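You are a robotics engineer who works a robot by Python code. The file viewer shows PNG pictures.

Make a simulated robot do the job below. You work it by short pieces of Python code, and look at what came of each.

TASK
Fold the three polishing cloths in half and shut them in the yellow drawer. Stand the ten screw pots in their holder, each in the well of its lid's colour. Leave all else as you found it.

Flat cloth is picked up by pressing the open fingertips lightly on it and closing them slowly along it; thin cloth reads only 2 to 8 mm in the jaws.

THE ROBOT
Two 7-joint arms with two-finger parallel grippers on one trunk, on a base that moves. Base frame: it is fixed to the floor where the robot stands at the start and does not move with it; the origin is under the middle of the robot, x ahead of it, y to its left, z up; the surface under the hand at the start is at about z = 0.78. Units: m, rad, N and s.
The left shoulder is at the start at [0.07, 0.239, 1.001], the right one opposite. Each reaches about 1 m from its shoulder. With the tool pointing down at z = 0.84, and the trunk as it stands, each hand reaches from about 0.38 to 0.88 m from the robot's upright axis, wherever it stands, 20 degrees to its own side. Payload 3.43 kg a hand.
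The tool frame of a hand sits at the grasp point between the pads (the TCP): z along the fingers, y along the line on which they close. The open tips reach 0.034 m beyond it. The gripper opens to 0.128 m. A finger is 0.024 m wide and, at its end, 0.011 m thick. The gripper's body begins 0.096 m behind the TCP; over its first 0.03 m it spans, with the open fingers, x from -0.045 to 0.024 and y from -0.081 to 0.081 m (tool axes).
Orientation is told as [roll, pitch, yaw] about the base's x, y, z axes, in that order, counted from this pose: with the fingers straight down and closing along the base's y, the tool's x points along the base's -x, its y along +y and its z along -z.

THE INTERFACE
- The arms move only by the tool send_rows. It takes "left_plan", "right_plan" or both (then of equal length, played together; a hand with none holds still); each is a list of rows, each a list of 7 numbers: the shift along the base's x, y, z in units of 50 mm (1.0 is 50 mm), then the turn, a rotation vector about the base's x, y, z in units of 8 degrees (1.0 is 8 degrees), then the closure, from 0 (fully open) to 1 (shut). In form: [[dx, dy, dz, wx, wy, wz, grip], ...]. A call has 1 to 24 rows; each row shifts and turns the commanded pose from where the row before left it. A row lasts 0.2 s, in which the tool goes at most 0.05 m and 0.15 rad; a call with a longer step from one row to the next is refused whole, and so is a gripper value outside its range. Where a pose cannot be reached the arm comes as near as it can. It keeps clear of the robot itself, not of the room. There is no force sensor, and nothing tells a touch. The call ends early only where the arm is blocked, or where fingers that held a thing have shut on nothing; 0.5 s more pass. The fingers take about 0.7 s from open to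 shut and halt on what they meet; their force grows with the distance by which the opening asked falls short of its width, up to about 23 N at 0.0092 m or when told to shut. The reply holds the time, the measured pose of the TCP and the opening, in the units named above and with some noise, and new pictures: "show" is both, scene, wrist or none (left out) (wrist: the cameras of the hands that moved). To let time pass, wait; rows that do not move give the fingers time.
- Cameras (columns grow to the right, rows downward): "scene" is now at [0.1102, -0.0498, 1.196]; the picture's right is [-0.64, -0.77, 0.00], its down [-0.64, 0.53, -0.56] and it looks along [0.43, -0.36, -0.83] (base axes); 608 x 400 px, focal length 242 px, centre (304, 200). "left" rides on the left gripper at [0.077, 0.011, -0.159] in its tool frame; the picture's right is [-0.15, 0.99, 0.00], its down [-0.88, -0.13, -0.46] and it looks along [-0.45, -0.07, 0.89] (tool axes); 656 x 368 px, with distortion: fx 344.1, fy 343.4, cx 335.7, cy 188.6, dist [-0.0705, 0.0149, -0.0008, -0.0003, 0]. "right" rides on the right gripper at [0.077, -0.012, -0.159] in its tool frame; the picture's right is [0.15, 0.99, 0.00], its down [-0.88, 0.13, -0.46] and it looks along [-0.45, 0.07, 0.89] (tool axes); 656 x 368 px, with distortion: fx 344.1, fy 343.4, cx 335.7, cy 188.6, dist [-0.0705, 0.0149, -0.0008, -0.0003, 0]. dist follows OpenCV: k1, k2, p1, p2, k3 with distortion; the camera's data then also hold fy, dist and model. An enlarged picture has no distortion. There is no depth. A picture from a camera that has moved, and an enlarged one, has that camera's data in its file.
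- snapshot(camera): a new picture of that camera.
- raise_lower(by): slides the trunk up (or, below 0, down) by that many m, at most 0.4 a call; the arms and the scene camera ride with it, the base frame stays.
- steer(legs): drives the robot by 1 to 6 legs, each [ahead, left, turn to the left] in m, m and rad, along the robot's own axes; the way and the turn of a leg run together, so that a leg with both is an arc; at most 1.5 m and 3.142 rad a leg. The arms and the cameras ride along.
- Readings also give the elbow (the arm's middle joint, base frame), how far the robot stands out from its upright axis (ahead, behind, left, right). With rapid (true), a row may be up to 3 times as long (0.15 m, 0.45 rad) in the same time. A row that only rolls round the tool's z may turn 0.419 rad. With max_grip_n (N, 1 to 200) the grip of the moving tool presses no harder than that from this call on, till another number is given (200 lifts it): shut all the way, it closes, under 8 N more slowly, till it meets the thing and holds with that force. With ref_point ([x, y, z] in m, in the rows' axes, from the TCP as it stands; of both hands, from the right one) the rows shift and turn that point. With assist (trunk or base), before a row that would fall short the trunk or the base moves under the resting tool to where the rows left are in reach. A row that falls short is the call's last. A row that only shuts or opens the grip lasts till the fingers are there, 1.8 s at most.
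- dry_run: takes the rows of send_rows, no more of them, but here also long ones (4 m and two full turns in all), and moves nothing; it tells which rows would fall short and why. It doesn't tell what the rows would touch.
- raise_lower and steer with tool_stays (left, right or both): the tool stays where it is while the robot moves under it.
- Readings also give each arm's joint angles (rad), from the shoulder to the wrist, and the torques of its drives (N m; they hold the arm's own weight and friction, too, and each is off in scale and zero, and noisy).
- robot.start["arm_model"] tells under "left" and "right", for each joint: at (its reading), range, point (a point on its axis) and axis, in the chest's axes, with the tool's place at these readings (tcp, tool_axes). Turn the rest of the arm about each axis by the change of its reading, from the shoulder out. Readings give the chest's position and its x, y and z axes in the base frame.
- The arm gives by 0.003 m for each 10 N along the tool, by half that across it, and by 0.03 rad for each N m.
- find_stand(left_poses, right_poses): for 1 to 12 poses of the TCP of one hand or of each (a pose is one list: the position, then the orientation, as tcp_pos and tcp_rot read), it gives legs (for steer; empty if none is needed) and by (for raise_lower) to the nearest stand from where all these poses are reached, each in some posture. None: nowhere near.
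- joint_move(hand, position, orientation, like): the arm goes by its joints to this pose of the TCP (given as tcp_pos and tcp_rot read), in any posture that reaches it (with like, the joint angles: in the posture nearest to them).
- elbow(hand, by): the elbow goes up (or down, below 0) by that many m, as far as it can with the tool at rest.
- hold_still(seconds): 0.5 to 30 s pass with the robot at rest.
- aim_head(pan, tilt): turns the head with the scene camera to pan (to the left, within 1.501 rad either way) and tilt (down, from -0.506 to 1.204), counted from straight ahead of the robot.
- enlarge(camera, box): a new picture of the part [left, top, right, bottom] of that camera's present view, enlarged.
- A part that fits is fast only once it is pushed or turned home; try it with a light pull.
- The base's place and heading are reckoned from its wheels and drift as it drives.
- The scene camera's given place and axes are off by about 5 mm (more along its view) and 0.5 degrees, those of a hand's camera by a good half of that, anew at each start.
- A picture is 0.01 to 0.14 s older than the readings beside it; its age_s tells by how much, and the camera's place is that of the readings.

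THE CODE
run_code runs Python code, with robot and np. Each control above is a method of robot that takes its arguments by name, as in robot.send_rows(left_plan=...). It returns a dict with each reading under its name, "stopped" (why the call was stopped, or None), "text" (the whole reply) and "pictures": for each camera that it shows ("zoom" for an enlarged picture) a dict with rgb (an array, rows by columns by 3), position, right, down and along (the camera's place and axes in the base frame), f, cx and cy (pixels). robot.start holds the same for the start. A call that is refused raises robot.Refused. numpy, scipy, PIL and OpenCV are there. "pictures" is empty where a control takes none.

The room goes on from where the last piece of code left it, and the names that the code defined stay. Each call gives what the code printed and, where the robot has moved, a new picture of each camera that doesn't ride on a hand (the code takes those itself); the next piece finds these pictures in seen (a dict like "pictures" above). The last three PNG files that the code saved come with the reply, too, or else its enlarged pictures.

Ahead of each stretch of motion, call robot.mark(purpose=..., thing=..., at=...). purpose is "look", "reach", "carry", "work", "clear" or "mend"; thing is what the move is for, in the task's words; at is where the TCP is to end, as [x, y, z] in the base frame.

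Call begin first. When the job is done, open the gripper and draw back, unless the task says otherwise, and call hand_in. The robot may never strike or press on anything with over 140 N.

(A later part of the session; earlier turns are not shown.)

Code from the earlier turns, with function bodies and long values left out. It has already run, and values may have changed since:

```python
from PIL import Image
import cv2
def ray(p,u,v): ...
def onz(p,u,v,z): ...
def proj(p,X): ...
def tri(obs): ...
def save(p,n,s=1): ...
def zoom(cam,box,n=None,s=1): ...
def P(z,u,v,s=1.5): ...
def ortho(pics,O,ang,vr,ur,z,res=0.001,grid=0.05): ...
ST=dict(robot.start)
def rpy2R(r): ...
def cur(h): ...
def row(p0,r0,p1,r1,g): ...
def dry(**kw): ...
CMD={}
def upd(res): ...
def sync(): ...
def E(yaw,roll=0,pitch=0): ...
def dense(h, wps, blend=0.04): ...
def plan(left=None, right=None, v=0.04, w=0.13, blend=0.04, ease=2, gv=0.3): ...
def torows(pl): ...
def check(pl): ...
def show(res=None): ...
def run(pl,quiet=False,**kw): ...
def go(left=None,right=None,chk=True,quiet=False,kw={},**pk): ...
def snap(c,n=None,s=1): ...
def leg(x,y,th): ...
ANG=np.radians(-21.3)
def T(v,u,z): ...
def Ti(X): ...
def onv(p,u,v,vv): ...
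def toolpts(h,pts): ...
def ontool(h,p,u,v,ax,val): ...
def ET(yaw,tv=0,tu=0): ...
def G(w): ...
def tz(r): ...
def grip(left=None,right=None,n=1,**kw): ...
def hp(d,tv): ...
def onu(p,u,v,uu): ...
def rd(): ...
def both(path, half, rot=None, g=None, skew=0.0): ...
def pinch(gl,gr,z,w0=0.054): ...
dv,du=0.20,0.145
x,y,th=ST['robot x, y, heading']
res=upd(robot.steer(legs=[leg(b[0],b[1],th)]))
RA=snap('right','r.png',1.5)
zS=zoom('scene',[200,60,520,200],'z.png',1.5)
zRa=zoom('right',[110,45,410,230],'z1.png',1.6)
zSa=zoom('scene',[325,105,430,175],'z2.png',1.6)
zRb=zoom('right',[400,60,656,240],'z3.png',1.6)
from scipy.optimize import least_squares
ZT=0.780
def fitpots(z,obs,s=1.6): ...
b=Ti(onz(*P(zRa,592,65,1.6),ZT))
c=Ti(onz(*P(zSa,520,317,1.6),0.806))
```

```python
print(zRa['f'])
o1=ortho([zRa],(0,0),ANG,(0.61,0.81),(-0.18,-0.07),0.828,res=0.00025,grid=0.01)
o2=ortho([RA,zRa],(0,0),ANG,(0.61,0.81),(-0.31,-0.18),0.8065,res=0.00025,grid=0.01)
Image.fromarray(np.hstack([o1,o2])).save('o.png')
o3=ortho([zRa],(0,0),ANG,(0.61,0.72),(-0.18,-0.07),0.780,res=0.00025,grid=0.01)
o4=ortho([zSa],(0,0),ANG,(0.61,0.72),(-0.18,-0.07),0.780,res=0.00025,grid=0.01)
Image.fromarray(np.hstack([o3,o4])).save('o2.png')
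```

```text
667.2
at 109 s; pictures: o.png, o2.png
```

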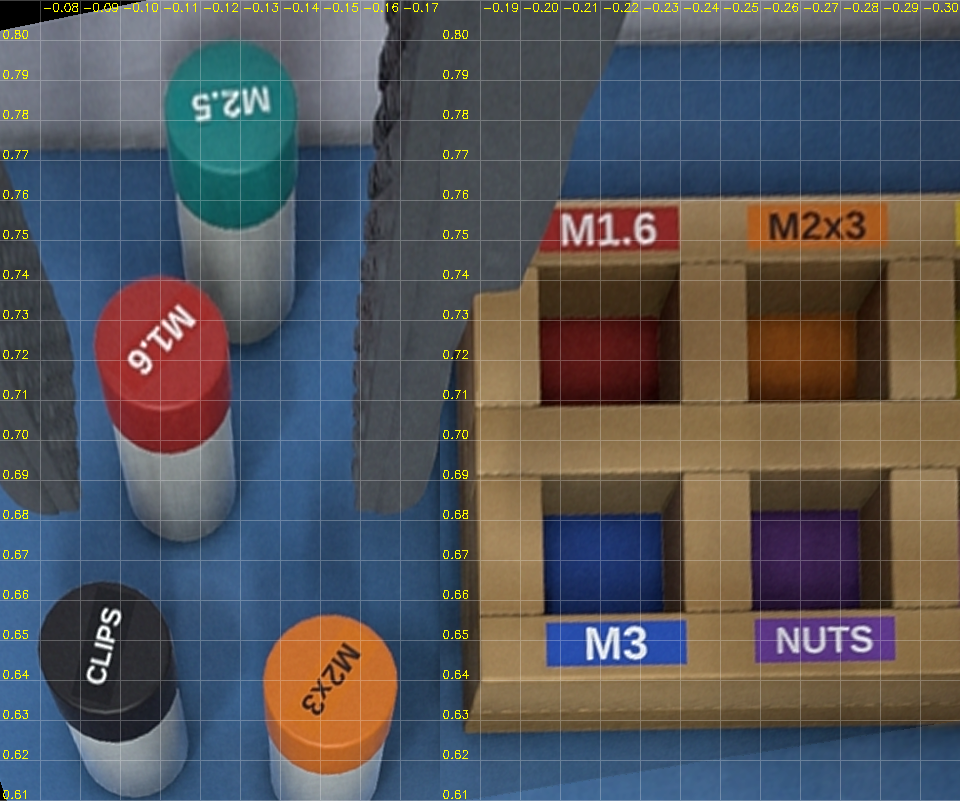

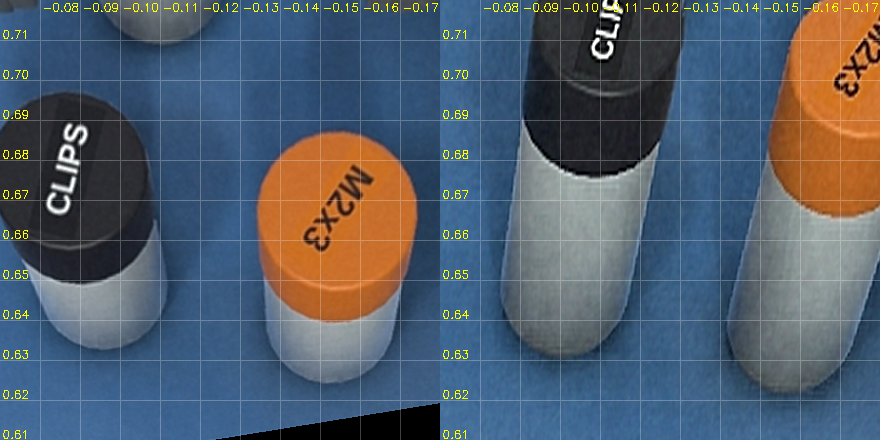

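```python
print(ontool('right',*P(zRa,671,298,1.6),2,0.034),ontool('right',*P(zRa,906,335,1.6),2,0.034),ST['right_grip_width'])
from scipy.ndimage import map_coordinates, gaussian_filter
def TT(V):
    V=np.asarray(V,float); c,s=np.cos(ANG),np.sin(ANG)
    return np.stack([V[...,0]*c-V[...,1]*s,V[...,0]*s+V[...,1]*c,V[...,2]],-1)
def samp(p,V):
    sh=V.shape[:-1]; uv=proj(p,TT(V).reshape(-1,3))
    if '_g' not in p: p['_g']=gaussian_filter(p['rgb'].astype(float),(0.7,0.7,0))
    out=np.stack([map_coordinates(p['_g'][...,c],[uv[:,1],uv[:,0]],order=1,mode='constant',cval=np.nan) for c in range(3)],-1)
    return out.reshape(sh+(3,))
HP=0.0475; RL=0.0165; RB=0.01575
def arcscore(p,c,z,r,angs,d=0.0005):
    n=np.stack([np.cos(angs),np.sin(angs),0*angs],-1)
    C=np.concatenate([c,np.full(c.shape[:-1]+(1,),z)],-1)[...,None,:]
    a=samp(p,C+n*(r+d)); b=samp(p,C+n*(r-d))
    return np.nanmean(np.sqrt(np.linalg.norm(a-b,axis=-1)),-1)
def fitlid(p,c0,z,rng=0.006,span=80):
    cam=Ti(p['position']); a0=np.arctan2(c0[1]-cam[1],c0[0]-cam[0])
    angs=a0+np.radians(np.linspace(-span,span,41)); c=np.array(c0[:2],float)
    for rg,st in((rng,0.0005),(0.0006,0.0001)):
        g=np.arange(-rg,rg+1e-9,st); Cc=c+np.stack(np.meshgrid(g,g,indexing='ij'),-1)
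        s=np.nan_to_num(arcscore(p,Cc,z,RL,angs)); i=np.unravel_index(np.argmax(s),s.shape); c=Cc[i]
    return c,s[i]
def fitbase(p,c0,z,rng=0.004,span=70,r=None):
    cam=Ti(p['position']); a0=np.arctan2(c0[1]-cam[1],c0[0]-cam[0])+np.pi
    angs=a0+np.radians(np.linspace(-span,span,41)); c=np.array(c0[:2],float)
    for rg,st in((rng,0.0005),(0.0006,0.0001)):
        g=np.arange(-rg,rg+1e-9,st); Cc=c+np.stack(np.meshgrid(g,g,indexing='ij'),-1)
        s=np.nan_to_num(arcscore(p,Cc,z,r or RB,angs)); i=np.unravel_index(np.argmax(s),s.shape); c=Cc[i]
    return c,s[i]
init={'orange':P(zRa,708,168,1.6),'black':P(zRa,914,226,1.6),'red':P(zRa,813,427,1.6),'teal':P(zRa,737,540,1.6),
      'purple':P(zRb,541,219,1.6),'blue':P(zRb,892,334,1.6),'green':P(zRb,315,435,1.6),'yellow':P(zRb,493,498,1.6),'white':P(zRb,679,469,1.6)}
POT={}
for k,(z,u,v) in init.items():
    c0=Ti(onz(z,u,v,ZT+HP)); c,s=fitlid(z,c0,ZT+HP,0.004); b,s2=fitbase(z,c,ZT); POT[k]=c
    print(k,c0[:2],c,round(s,1),b,round(s2,1))
sc={'orange':(458,338),'black':(395,332),'red':(404,288),'purple':(259,340),'blue':(134,326),'green':(289,287),'yellow':(221,276),'white':(169,289),'pink':(315,251)}
dd=[]
for k,(u,v) in sc.items():
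    c0=Ti(onz(*P(zS,u,v),ZT+HP)); c,s=fitlid(zS,c0,ZT+HP,0.004)
    if k in POT: dd.append(POT[k]-c); print(k,c,POT[k]-c)
    else: cp=c
POT['pink']=cp+np.median(dd,0); print(POT['pink'])
```

```text
[ 0.0111 -0.0202  0.034 ] [0.0103 0.0249 0.034 ] 0.0438
orange [ 0.6395 -0.1523] [ 0.6402 -0.1525] 8.8 [ 0.6401 -0.1524] 6.5
black [ 0.6472 -0.096 ] [ 0.6484 -0.0958] 6.5 [ 0.6485 -0.0957] 6.2
red [ 0.7242 -0.1103] [ 0.7249 -0.11  ] 6.0 [ 0.7249 -0.11  ] 4.6
teal [ 0.7829 -0.1276] [ 0.784  -0.1276] 4.4 [ 0.7836 -0.1267] 3.7
purple [0.6349 0.0309] [0.6352 0.0315] 4.4 [0.6353 0.0315] 5.2
blue [0.6537 0.1471] [0.6542 0.1473] 3.9 [0.6542 0.1472] 4.1
green [0.7228 0.005 ] [0.7233 0.0053] 4.7 [0.7233 0.0051] 4.5
yellow [0.7401 0.0744] [0.7411 0.0747] 8.0 [0.7406 0.0722] 3.7
white [0.7156 0.1245] [0.7161 0.1245] 9.3 [0.7158 0.1241] 3.7
orange [ 0.6396 -0.1574] [0.0006 0.0049]
black [ 0.6485 -0.1006] [-0.0001  0.0047]
red [ 0.7243 -0.1149] [0.0007 0.0049]
purple [0.6371 0.027 ] [-0.0019  0.0044]
blue [0.6569 0.1433] [-0.0027  0.0041]
green [0.7241 0.0001] [-0.0008  0.0052]
yellow [0.7421 0.0697] [-0.001  0.005]
white [0.7189 0.1197] [-0.0027  0.0049]
[ 0.7907 -0.0215]
at 109 s; pictures: none, as the robot has not moved
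```

```python
from scipy.optimize import minimize
ZH=0.8065; WS=0.0175; PIT=0.052; DU=0.0024
WELL={'blue':(0,0),'purple':(0,1),'pink':(0,2),'white':(0,3),'black':(0,4),'red':(1,0),'orange':(1,1),'yellow':(1,2),'green':(1,3),'teal':(1,4)}
def wc(H,k):
    j,i=WELL[k]; c,s=np.cos(H[2]),np.sin(H[2]); a,b=(j-0.5)*PIT,-(i-2)*PIT
    return np.array([H[0]+c*a-s*b,H[1]+s*a+c*b])
def hscore(p,H,ks,z=None,d=0.0005):
    c,s=np.cos(H[2]),np.sin(H[2]); ev=np.array([c,s,0]); eu=np.array([-s,c,0]); t=np.linspace(-0.014,0.014,9)[:,None]
    A=[];N=[]
    for k in ks:
        C=np.array([*wc(H,k),z or ZH])
        for n,m in((ev,eu),(-ev,eu),(eu,ev),(-eu,ev)):
            A.append(C+n*WS+m*t); N.append(np.tile(n,(len(t),1)))
    A=np.concatenate(A);N=np.concatenate(N)
    return np.nanmean(np.sqrt(np.linalg.norm(samp(p,A+N*d)-samp(p,A-N*d),axis=-1)))
def fith(p,H0,ks,rot=True,rng=0.003):
    best=max(((hscore(p,H0+[a,b,0],ks),a,b) for a in np.arange(-rng,rng+1e-9,0.0005) for b in np.arange(-rng,rng+1e-9,0.0005)))
    H=H0+[best[1],best[2],0]; sc_=np.array([1e-3,1e-3,5e-3 if rot else 0])
    r=minimize(lambda x:-hscore(p,H+x*sc_,ks),[0,0,0],method='Nelder-Mead',options=dict(initial_simplex=np.vstack([np.zeros(3),np.eye(3)*0.4]),xatol=0.02,fatol=1e-3))
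    return H+r.x*sc_,-r.fun
def overlay(p,H,n,s=1.5,circ=[]):
    im=cv2.resize(p['rgb'],None,fx=s,fy=s,interpolation=cv2.INTER_CUBIC); im=np.clip(im*1.25,0,255).astype(np.uint8)
    def poly(V,col):
        uv=(proj(p,TT(V))+0.5)*s-0.5; cv2.polylines(im,[np.round(uv*8).astype(np.int32)],True,col,1,cv2.LINE_AA,3)
    c,s_=np.cos(H[2]),np.sin(H[2])
    for k in WELL:
        C=wc(H,k); poly(np.array([[C[0]+c*a-s_*b,C[1]+s_*a+c*b,ZH] for a,b in((WS,WS),(WS,-WS),(-WS,-WS),(-WS,WS))]),(0,255,255))
    a=np.linspace(0,2*np.pi,48)
    for cc,z,r,col in circ: poly(np.stack([cc[0]+r*np.cos(a),cc[1]+r*np.sin(a),z+0*a],1),col)
    if n: Image.fromarray(im).save(n)
    return im
zHh=zoom('right',[0,30,290,195])
H0=np.array([0.7025,-0.327,0.016])
HH,s=fith(zHh,H0,list(WELL)); print(HH,s)
for k in WELL: print(k,wc(HH,k),(fith(zHh,HH,[k],False,0.001)[0]-HH)[:2]*1000)
overlay(zHh,HH,'z.png');
```

```text
[ 0.7021 -0.3267  0.0183] 7.404878604045183
blue [ 0.6742 -0.2232] [-0.0377 -0.0916]
purple [ 0.6751 -0.2752] [ 0.0553 -0.0385]
pink [ 0.6761 -0.3272] [-0.0191  0.0667]
white [ 0.677  -0.3791] [-0.0198  0.1174]
black [ 0.678  -0.4311] [-0.0072  0.2465]
red [ 0.7262 -0.2222] [ 0.092  -0.1306]
orange [ 0.7271 -0.2742] [-0.0271 -0.2056]
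yellow [ 0.7281 -0.3262] [-0.1182 -0.0698]
green [ 0.729  -0.3782] [-0.0669  0.0062]
teal [ 0.73   -0.4302] [0.0387 0.1689]
at 109 s; pictures: z.png
```

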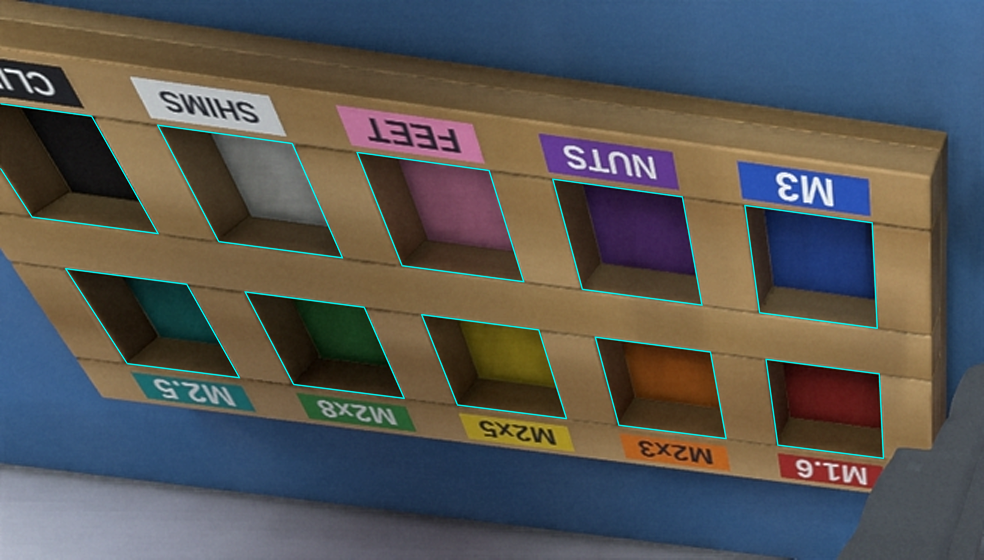

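```python
RP=ET(1.0,18)
ZG=0.820
def tcp_for(c,dz=0.0): return T(c[0],c[1]-DU,ZG+dz)-0.024*tz(RP)
def camM(p): return np.array([p['right'],p['down'],p['along']])
def zoom_at(cam,X,w=200,h=113):
    p=snap(cam); u,v=proj(p,X)[0]; H_,W_=p['rgb'].shape[:2]
    l=int(np.clip(u-w/2,0,W_-w)); t=int(np.clip(v-h/2,0,H_-h))
    return zoom(cam,[l,t,l+w,t+h])
TOPS={k:(POT[k],ZT+HP) for k in POT}
def clear_h(k,a,b):
    # lowest height for the pot's foot on the way from a to b
    z=ZH+0.018; a=np.array(a[:2]);b=np.array(b[:2]); d=b-a
    for n,(c,top) in TOPS.items():
        if n==k: continue
        t=np.clip((c-a)@d/(d@d),0,1)
        if np.linalg.norm(a+t*d-c)<0.046: z=max(z,top+0.014)
    return z
INH={}
def pick(k,pre=[]):
    g=tcp_for(POT[k])
    robot.mark(purpose='reach',thing=k+' screw pot',at=list(g))
    go(right=pre+[(g+[0,0,0.06],RP,G(0.044)),(g,RP,G(0.044))],v=[0.025]*len(pre[:1])+[0.045]*len(pre[1:])+[0.045,0.022],blend=0.03,quiet=True)
    z=zoom_at('right',T(*POT[k],0.805),240,135)
    c,s=fitbase(z,POT[k],ZT); off=c-np.array([0,DU])-Ti(cur('right')[0]+0.024*tz(cur('right')[1]))[:2]
    print(k,'before closing: pot',c,'off mm',np.round(off*1000,1),'score',round(s,1))
    assert abs(off[0])<0.005 and abs(off[1])<0.004
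    grip(right=1.0,max_grip_n=10)
    z=zoom_at('right',T(*POT[k],0.805),240,135)
    c,s=fitbase(z,c,ZT)
    INH['cam']=camM(z)@(T(*c,ZT)-z['position']); INH['tcp']=T(*c,ZT)-cur('right')[0]; INH['zg']=cur('right')[0][2]
    print('gripped: w',ST['right_grip_width'],'pot',c,'in cam',INH['cam'],'score',round(s,1))
    INH['im']=overlay(z,HH,None,1.0,[(c,ZT,RB,(0,255,0)),(c,ZT+HP,RL,(0,255,0))])
    assert 0.027<ST['right_grip_width']<0.036
def carry(k,hover=0.008):
    w=wc(HH,k); zc=clear_h(k,POT[k],w); p0=CMD['right'][0]
    tgt=T(*w,ZH+hover)-INH['tcp']
    robot.mark(purpose='carry',thing=k+' screw pot',at=list(T(*w,0.7915)-INH['tcp']))
    up=zc-ZT+0.012
    go(right=[(p0+[0,0,up],),(np.array([tgt[0],tgt[1],p0[2]+up]),),(tgt,)],v=[0.03,0.045,0.022],blend=0.022,quiet=True)
    return look(k)
def look(k):
    w=wc(HH,k); z=zoom_at('right',T(*w,ZH+0.01),300,169)
    foot=Ti(z['position']+camM(z).T@INH['cam'])
    j,i=WELL[k]; ks=[n for n in WELL if n not in DONE and n!=k and abs(WELL[n][1]-i)<=1]
    if len(ks)>=1: Hn,s=fith(z,HH,ks+([k] if j==0 and False else []),False)
    else: Hn,s=HH,0
    c,s2=fitbase(z,foot[:2],foot[2],0.003)
    e=wc(Hn,k)-foot[:2]
    print('hover: w',ST['right_grip_width'],'foot',foot,'seen',c,round(s2,1),'holder shift mm',np.round((Hn-HH)[:2]*1000,1),round(s,1),'-> correction mm',np.round(e*1000,1))
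    im=overlay(z,Hn,None,1.0,[(foot[:2],foot[2],RB,(0,255,0)),(foot[:2],ZH,RB,(255,0,255))])
    INH['im2']=im; INH['e']=e; INH['foot']=foot; INH['seen']=c; INH['z']=z; INH['Hn']=Hn
    return e
DONE=[]
pick('red'); e=carry('red')
Image.fromarray(INH['im']).resize((984,560)).save('a.png'); Image.fromarray(INH['im2']).resize((984,560)).save('b.png')
```

```text
red before closing: pot [ 0.7238 -0.1108] off mm [-0.6 -0.2] score 6.7
gripped: w 0.0322 pot [ 0.7239 -0.1105] in cam [ 0.004  -0.0421  0.2265] score 6.8
hover: w 0.0322 foot [ 0.7261 -0.2226  0.8151] seen [ 0.726  -0.2226] 10.3 holder shift mm [-0.8 -0.4] 7.7 -> correction mm [-0.7 -0. ]
at 113 s; pictures: scene, a.png, b.png
```

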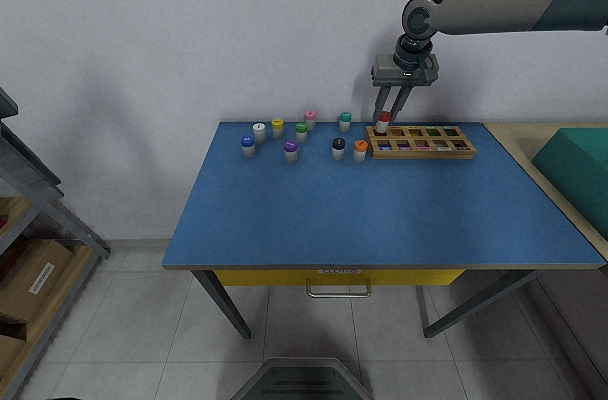

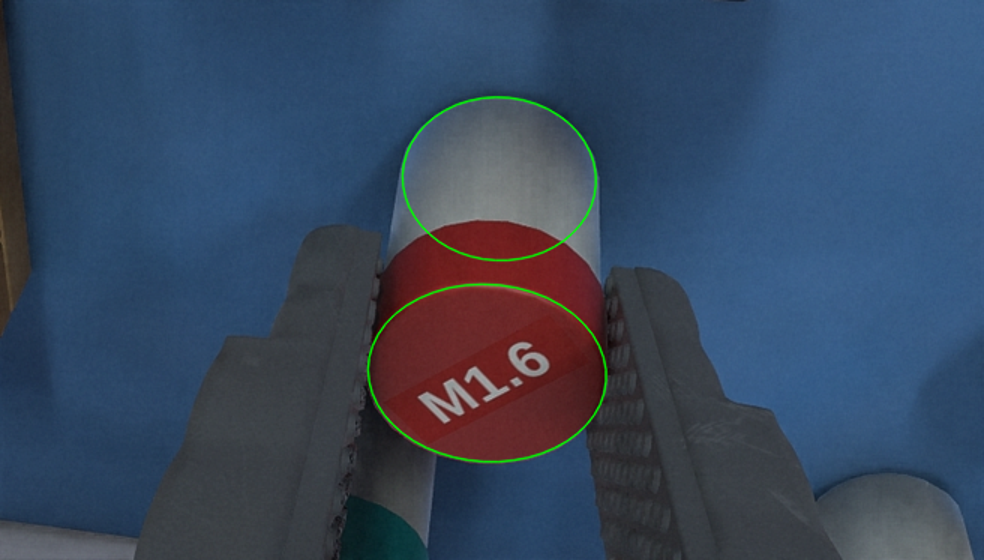

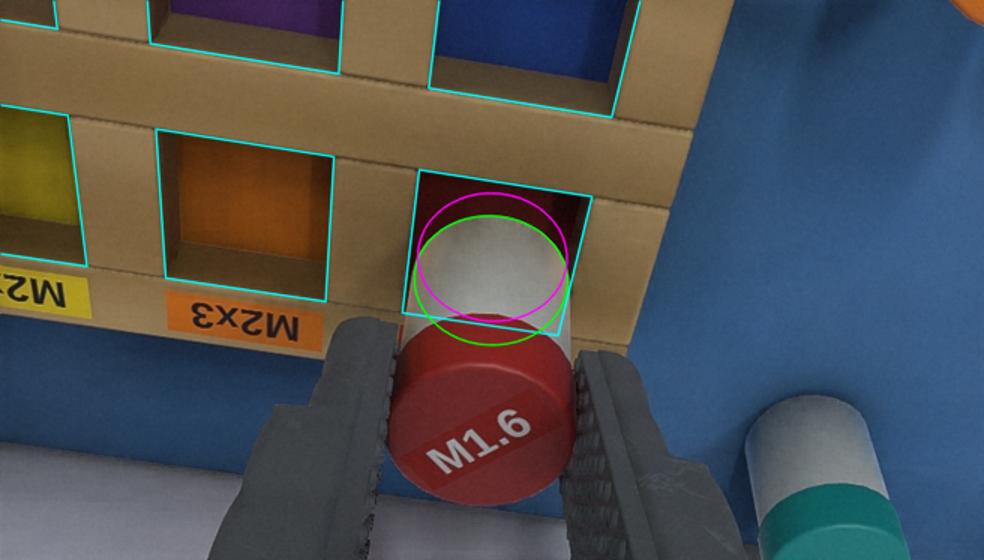

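```python
ZF=0.7915
def insert(k,zf=None):
    e=INH['e']; p0=CMD['right'][0]; dz=(zf or ZF)-INH['foot'][2]
    p1=p0+T(e[0],e[1],0)
    robot.mark(purpose='carry',thing=k+' screw pot',at=list(p1+[0,0,dz]))
    go(right=[(p1+[0,0,-0.003],),(p1+[0,0,dz],)],v=[0.006,0.01],blend=0,ease=1,quiet=True,chk=False)
    z=zoom_at('right',T(*wc(HH,k),ZH+0.01),300,169)
    foot=Ti(z['position']+camM(z).T@INH['cam'])
    c,s=fitlid(z,foot[:2],foot[2]+HP,0.004)
    err=Ti(cur('right')[0]-CMD['right'][0])
    print('down: err mm',np.round(err*1000,1),'w',ST['right_grip_width'],'foot',foot,'lid seen off mm',np.round((c-foot[:2])*1000,1),'vs well',np.round((c-wc(INH['Hn'],k))*1000,1),round(s,1),'tau',ST['right_joint torques'][:4])
    INH['im3']=overlay(z,INH['Hn'],None,1.0,[(foot[:2],foot[2]+HP,RL,(0,255,0))])
    return abs(err[2])<0.003 and np.abs(c-foot[:2]).max()<0.002 and foot[2]<ZF+0.003
print(ST['right_joint torques'][:4])
ok=insert('red'); print(ok)
Image.fromarray(INH['im3']).resize((984,560)).save('a.png')
```

```text
[25.41, -3.69, 6.69, -4.3]
down: err mm [-0.3 -0.6  1. ] w 0.0322 foot [ 0.7254 -0.2231  0.792 ] lid seen off mm [0.4 0. ] vs well [ 0.4 -0.5] 6.3 tau [23.95, -4.52, 6.69, -3.62]
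True
at 114 s; pictures: scene, a.png
```

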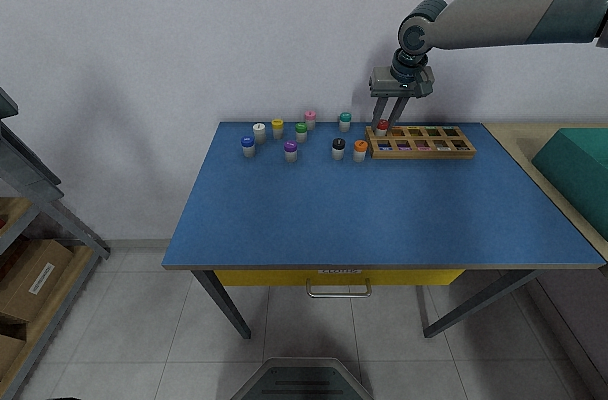

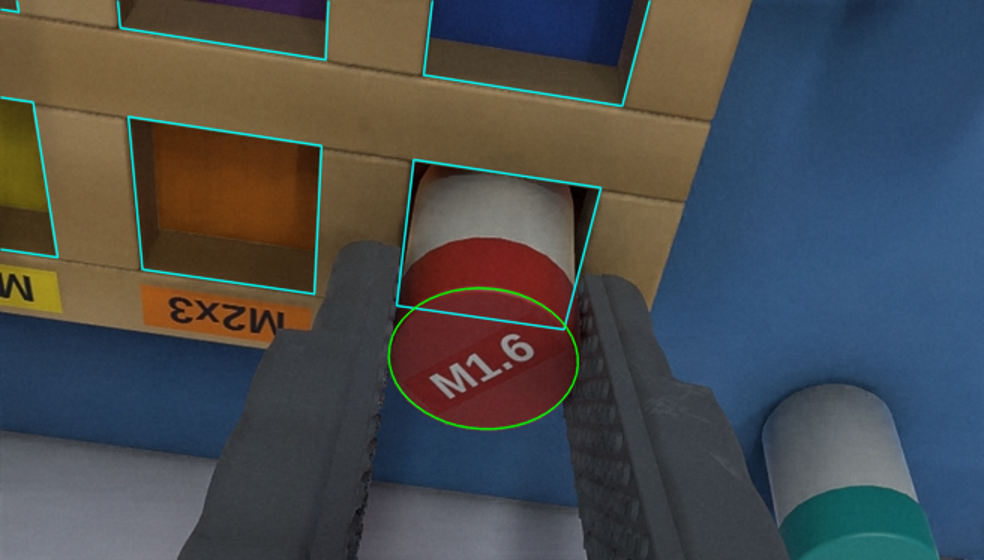

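```python
def release(k):
    global HH
    robot.mark(purpose='clear',thing=k+' screw pot',at=list(CMD['right'][0]+[0,0,0.05]))
    grip(right=G(0.040)); DONE.append(k); TOPS[k]=(wc(HH,k),ZF+HP); HH=0.5*(HH+INH['Hn'])
    print(k,'released, w',ST['right_grip_width'],'t',ST['time_s'])
def rise(): return [(CMD['right'][0]+[0,0,0.05],RP,G(0.040))]
def cycle(k,n):
    pick(k,rise()); e=carry(k)
    ims=[INH['im'],INH['im2']]
    ok=np.abs(e).max()<0.004 and np.abs(INH['seen']-INH['foot'][:2]).max()<0.0012
    if ok:
        ok=insert(k); ims.append(INH['im3'])
        if ok: release(k)
    Image.fromarray(np.hstack([im[:,80:576] for im in ims])).save(n)
    print('OK' if ok else 'HALTED',k)
    return ok
release('red')
cycle('orange','a.png')
```

```text
red released, w 0.0402 t 115.2
orange before closing: pot [ 0.6398 -0.1532] off mm [ 0.  -0.4] score 7.3
gripped: w 0.0324 pot [ 0.64   -0.1525] in cam [ 0.0038 -0.0418  0.2273] score 7.7
hover: w 0.0324 foot [ 0.7267 -0.2755  0.815 ] seen [ 0.7266 -0.2755] 9.5 holder shift mm [-0.1 -0.6] 7.5 -> correction mm [-0.   0.5]
down: err mm [ 0.1 -0.9  0.7] w 0.0324 foot [ 0.7268 -0.2748  0.7918] lid seen off mm [0.7 0. ] vs well [0.9 0.2] 7.4 tau [23.99, -4.26, 7.16, -4.09]
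orange released, w 0.0396 t 122.5
OK orange
at 122 s; pictures: scene, a.png
```

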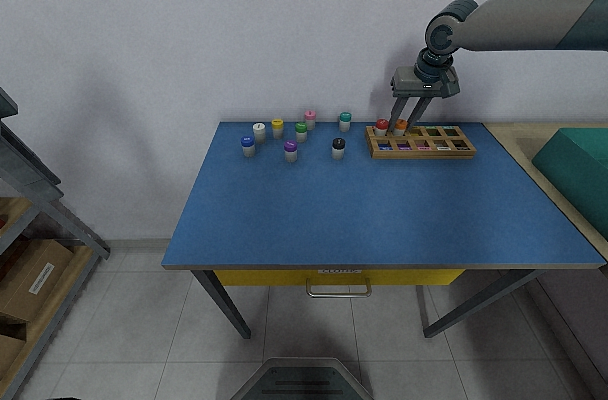

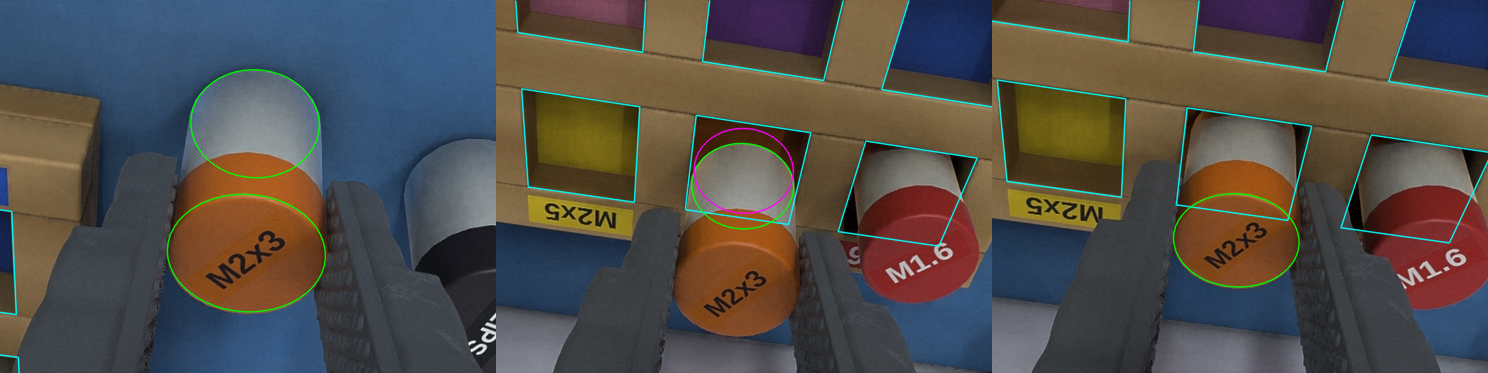

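```python
for k,n in (('yellow','a.png'),('green','b.png'),('teal','c.png')):
    if not cycle(k,n): break
```

```text
yellow before closing: pot [0.7394 0.0724] off mm [-1. -2.] score 6.9
gripped: w 0.0324 pot [0.7397 0.073 ] in cam [ 0.0031 -0.0432  0.2261] score 7.1
hover: w 0.0324 foot [ 0.7272 -0.3279  0.8147] seen [ 0.7272 -0.328 ] 9.2 holder shift mm [ 0.8 -0.1] 7.5 -> correction mm [1.2 1.1]
down: err mm [-0.1 -0.7  0.9] w 0.0324 foot [ 0.7288 -0.3263  0.7922] lid seen off mm [0.7 1.1] vs well [1.1 1.6] 7.9 tau [24.78, -6.65, 7.0, -3.43]
yellow released, w 0.0396 t 132.1
OK yellow
green before closing: pot [0.7219 0.0035] off mm [-1.2 -1.9] score 7.5
gripped: w 0.0324 pot [0.7222 0.0039] in cam [ 0.0031 -0.0429  0.2263] score 7.2
hover: w 0.0324 foot [ 0.7293 -0.3789  0.816 ] seen [ 0.7292 -0.3789] 9.8 holder shift mm [ 0.3 -0.1] 7.1 -> correction mm [-0.1  0.1]
down: err mm [-0.5 -0.   2. ] w 0.0324 foot [ 0.7289 -0.3788  0.792 ] lid seen off mm [0.4 0.9] vs well [0.1 0.9] 4.9 tau [21.81, -7.35, 6.57, -2.69]
green released, w 0.0396 t 142.3
OK green
teal before closing: pot [ 0.7829 -0.1283] off mm [-1.  -1.8] score 7.2
gripped: w 0.0324 pot [ 0.7831 -0.1289] in cam [ 0.0033 -0.0433  0.2266] score 7.1
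hover: w 0.0324 foot [ 0.7295 -0.4318  0.8151] seen [ 0.7294 -0.4318] 10.1 holder shift mm [ 0.1 -0.1] 7.0 -> correction mm [0.6 0.8]
down: err mm [-0.1  0.3  1.2] w 0.0324 foot [ 0.7308 -0.4298  0.7922] lid seen off mm [0.6 0.7] vs well [1.3 1.9] 4.2 tau [22.47, -6.73, 7.76, -3.23]
teal released, w 0.0404 t 152.2
OK teal
at 152 s; pictures: scene, a.png, b.png, c.png
```

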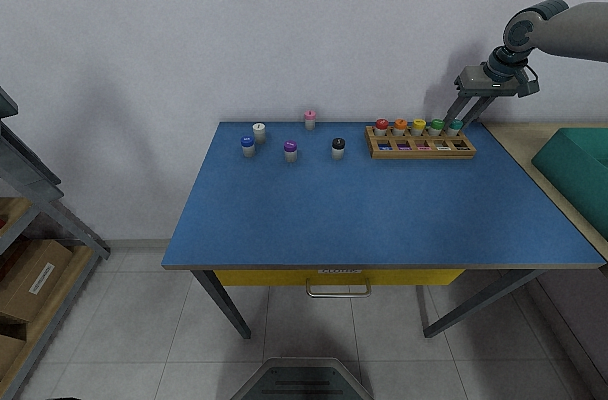

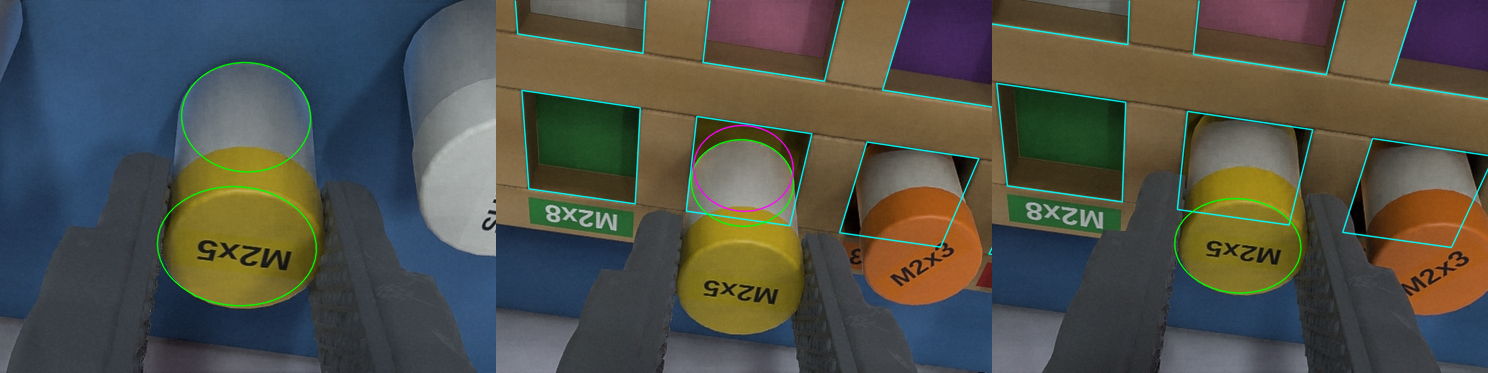

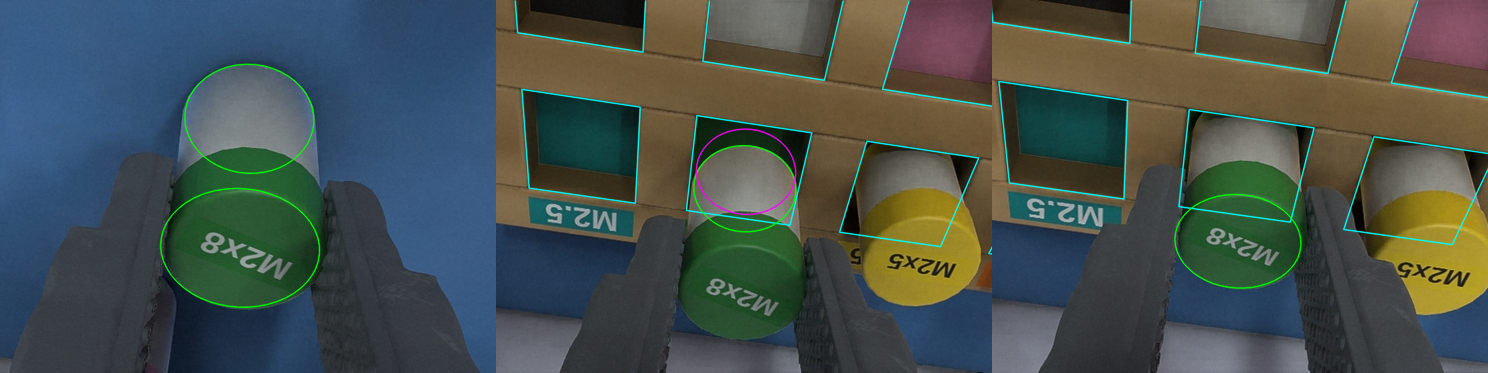

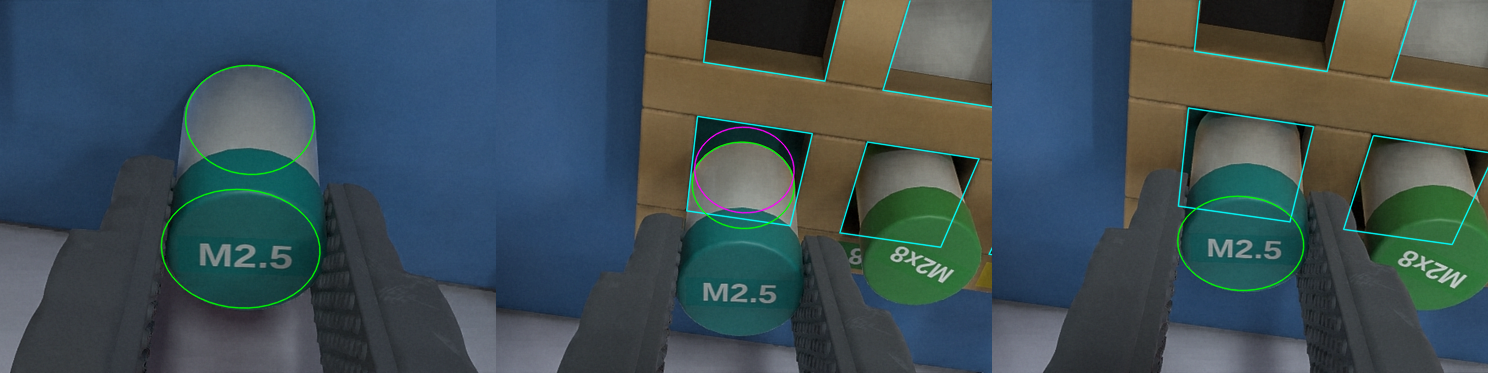

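```python
for k in ('blue','purple','pink','white'): POT[k]=POT[k]+[-0.001,-0.0015]
def hscore(p,H,ks,z=None,d=0.0005):
    c,s=np.cos(H[2]),np.sin(H[2]); ev=np.array([c,s,0]); eu=np.array([-s,c,0]); t=np.linspace(-0.014,0.014,9)[:,None]; tn=np.linspace(-0.016,-0.007,9)[:,None]
    A=[];N=[]
    for k in ks:
        part=k.endswith('*'); C=np.array([*wc(H,k.rstrip('*')),z or ZH])
        for n,m,tt in ([(-ev,eu,t),(eu,ev,tn),(-eu,ev,tn)] if part else [(ev,eu,t),(-ev,eu,t),(eu,ev,t),(-eu,ev,t)]):
            A.append(C+n*WS+m*tt); N.append(np.tile(n,(len(tt),1)))
    A=np.concatenate(A);N=np.concatenate(N)
    return np.nanmean(np.sqrt(np.linalg.norm(samp(p,A+N*d)-samp(p,A-N*d),axis=-1)))
def look(k):
    w=wc(HH,k); z=zoom_at('right',T(*w,ZH+0.01),300,169)
    foot=Ti(z['position']+camM(z).T@INH['cam'])
    j,i=WELL[k]; ks=[n for n in WELL if n not in DONE and n!=k and abs(WELL[n][1]-i)<=1]+[k+'*']
    Hn,s=fith(z,HH,ks,False,0.002)
    c,s2=fitbase(z,foot[:2],foot[2],0.003)
    e=wc(Hn,k)-foot[:2]
    print('hover: w',ST['right_grip_width'],'foot',foot,'seen',c,round(s2,1),'holder shift mm',np.round((Hn-HH)[:2]*1000,1),round(s,1),'-> off mm',np.round(e*1000,1))
    e=e-[0.0003,0.0005]
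    INH.update(im2=overlay(z,Hn,None,1.0,[(foot[:2],foot[2],RB,(0,255,0)),(foot[:2],ZH,RB,(255,0,255))]),e=e,foot=foot,seen=c,z=z,Hn=Hn)
    return e
ZF=0.7918
for k,n in (('blue','a.png'),('purple','b.png'),('pink','c.png')):
    if not cycle(k,n): break
```

```text
blue before closing: pot [0.653  0.1439] off mm [ 0.3 -1.9] score 7.2
gripped: w 0.0324 pot [0.6534 0.1448] in cam [ 0.003  -0.0424  0.2278] score 7.4
hover: w 0.0324 foot [ 0.6738 -0.2246  0.8162] seen [ 0.6737 -0.2246] 11.0 holder shift mm [-0.4  0.3] 8.1 -> off mm [0.1 1.1]
down: err mm [-0.  -0.8  1.9] w 0.0324 foot [ 0.674  -0.2243  0.7921] lid seen off mm [0.6 1. ] vs well [0.8 0.2] 6.4 tau [23.49, -3.96, 7.59, -3.48]
blue released, w 0.0404 t 162.9
OK blue
purple before closing: pot [0.6346 0.0295] off mm [ 1.4 -0.2] score 7.3
gripped: w 0.0324 pot [0.6349 0.0294] in cam [ 0.0041 -0.0422  0.2286] score 7.0
hover: w 0.0324 foot [ 0.6744 -0.2768  0.816 ] seen [ 0.6742 -0.2769] 10.2 holder shift mm [-0.6 -0.4] 7.2 -> off mm [-0.   0.7]
down: err mm [-0.4 -0.7  1.6] w 0.0324 foot [ 0.6745 -0.2762  0.7919] lid seen off mm [ 0.7 -0.1] vs well [ 0.8 -0.2] 6.3 tau [22.37, -6.44, 7.05, -3.54]
purple released, w 0.0404 t 171.2
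OK purple
pink before closing: pot [ 0.7897 -0.0225] off mm [0.2 0.7] score 7.4
gripped: w 0.0324 pot [ 0.7903 -0.0228] in cam [ 0.0046 -0.0424  0.2279] score 7.0
hover: w 0.0324 foot [ 0.6746 -0.3288  0.8159] seen [ 0.6746 -0.3289] 9.4 holder shift mm [-0.3  0.2] 6.6 -> off mm [0.8 1.1]
down: err mm [-0.5 -1.   1.8] w 0.0324 foot [ 0.6755 -0.3282  0.7922] lid seen off mm [ 0.6 -0.7] vs well [ 0.7 -1.1] 8.5 tau [20.54, -8.01, 7.74, -3.18]
pink released, w 0.0394 t 180.3
OK pink
at 180 s; pictures: scene, a.png, b.png, c.png
```

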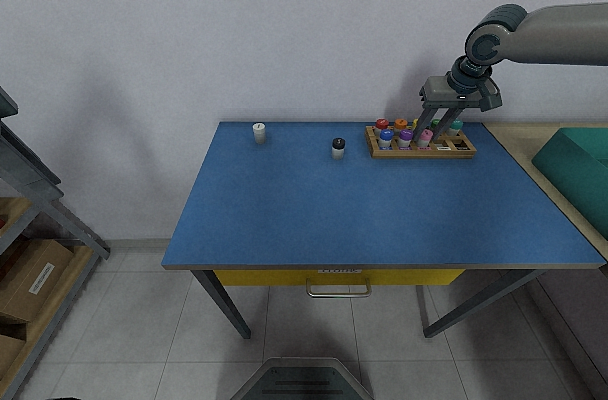

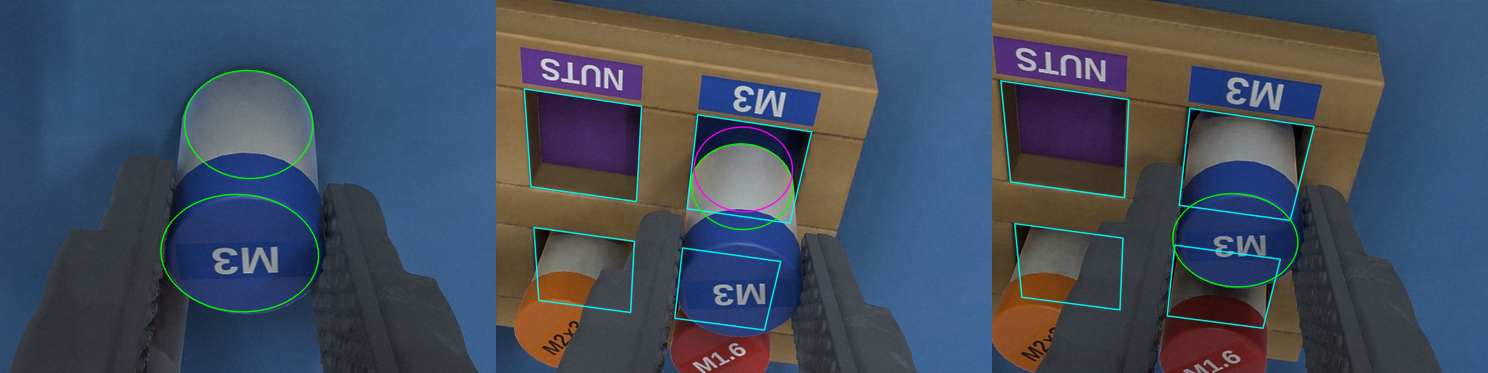

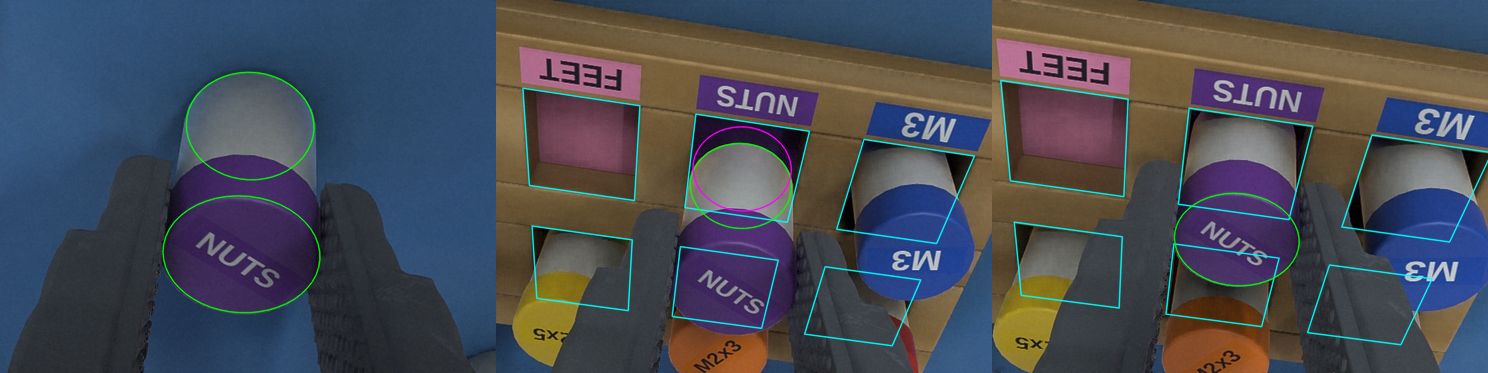

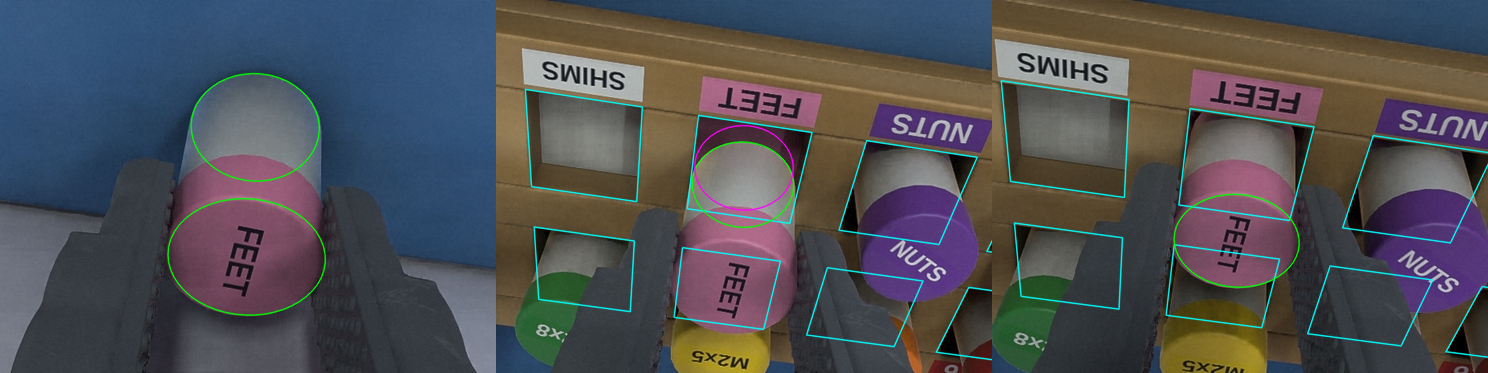

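```python
ZF=0.7925
POT['white']=POT['white']+[0,-0.001]; POT['black']=POT['black']+[0,-0.0008]
for k,n in (('white','a.png'),('black','b.png')):
    if not cycle(k,n): break
```

```text
white before closing: pot [0.7144 0.1215] off mm [-1.  -0.4] score 6.7
gripped: w 0.0324 pot [0.7145 0.1214] in cam [ 0.0038 -0.0432  0.2275] score 7.2
hover: w 0.0324 foot [ 0.6761 -0.3812  0.8167] seen [ 0.676  -0.3813] 8.3 holder shift mm [ 0.6 -0.1] 7.3 -> off mm [1.  1.3]
down: err mm [-0.3 -0.8  2.1] w 0.0324 foot [ 0.6771 -0.38    0.7924] lid seen off mm [0.4 0.3] vs well [0.4 0.2] 10.3 tau [21.47, -7.78, 7.9, -2.53]
white released, w 0.0404 t 191.4
OK white
black before closing: pot [ 0.6483 -0.0966] off mm [0.6 0.9] score 7.4
gripped: w 0.0324 pot [ 0.6484 -0.0962] in cam [ 0.0045 -0.043   0.2293] score 7.6
hover: w 0.0324 foot [ 0.6776 -0.4326  0.8157] seen [ 0.6774 -0.4327] 11.2 holder shift mm [-0.   0.5] 9.1 -> off mm [0.1 1.3]
down: err mm [ 0.1 -0.9  2. ] w 0.0324 foot [ 0.6778 -0.432   0.7934] lid seen off mm [ 0.1 -0.4] vs well [ 0.2 -1.1] 4.1 tau [20.28, -8.98, 7.81, -2.9]
black released, w 0.0404 t 200.7
OK black
at 201 s; pictures: scene, a.png, b.png
```

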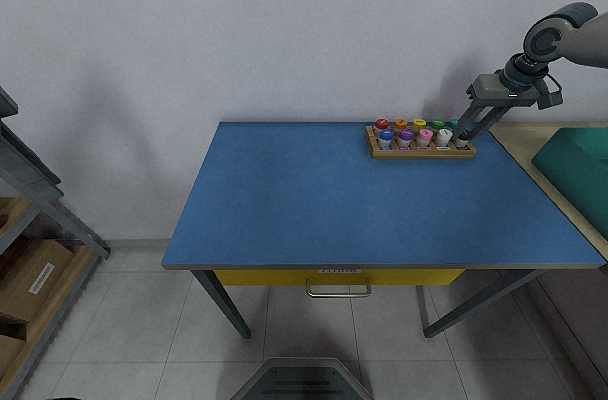

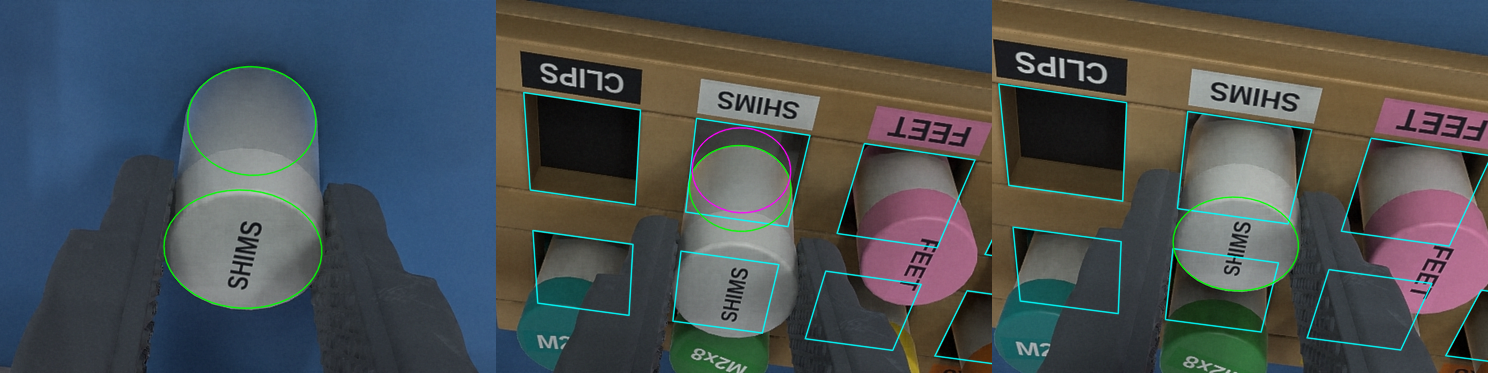

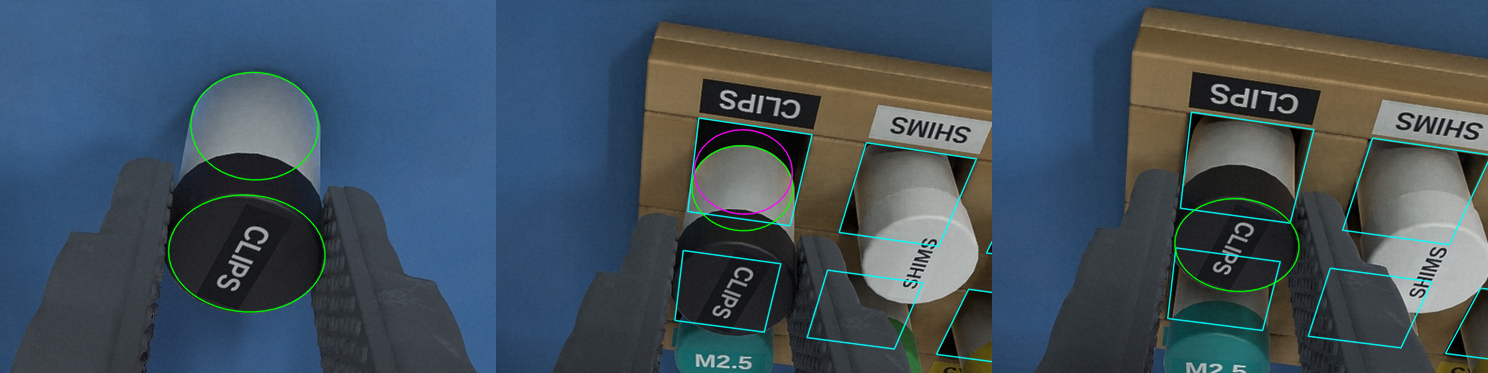

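```python
end=T(0.55,-0.335,0.97)
robot.mark(purpose='clear',thing='screw pots',at=list(end))
go(right=[(CMD['right'][0]+[0,0,0.06],RP,G(0.040)),(end,RP,0.0)],left=[(None,None,None),(None,None,0.0)],v=[0.025,0.04],blend=0.02)
za=zoom('scene',[355,100,490,175],'a.png',1.6)
zb=zoom_at('right',T(0.70,-0.327,0.82),380,213); save(zb,'b.png',1.5)
zc=zoom('scene',[150,240,610,320],'c.png',1.5)
for k in WELL:
    c,s=fitlid(za,wc(HH,k)-[0.001,0.005],0.7915+HP,0.005); print(k,np.round((c-wc(HH,k))*1000,1),round(s,1))
```

```text
left tcp [0.5208 0.2487 0.9291] rpy [ -0.3   0.  -71.1] err mm [-1.5  0.4  0.8] w 0.128 q [2.075, 1.347, -1.642, 2.142, 1.904, -1.859, -0.037] tau [10.98, -7.76, 7.98, -1.97, -0.16, -0.15, 0.03]
right tcp [ 0.3905 -0.5123  0.9718] rpy [ -0.1 -18.1 -20.4] err mm [-0.2 -0.4  1.8] w 0.1278 q [2.349, 0.976, -2.033, 2.002, 1.772, -1.401, 0.944] tau [16.11, -10.25, 7.37, -4.64, -0.52, 0.26, 0.0]
t 203.6 base [-0.0229, -0.0011, -0.365] chest [-0.0235, -0.0066, 1.0008]
Traceback (most recent call last):
  File "code56", line 7, in <module>
    zc=zoom('scene',[150,240,610,320],'c.png',1.5)
  File "code2", line 34, in zoom
    z=robot.enlarge(camera=cam,box=box)['pictures']['zoom']
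      ~~~~~~~~~~~~~^^^^^^^^^^^^^^^^^^^^
Refused: 610 is not a number from 0 to 608
at 204 s; pictures: scene, a.png, b.png
```

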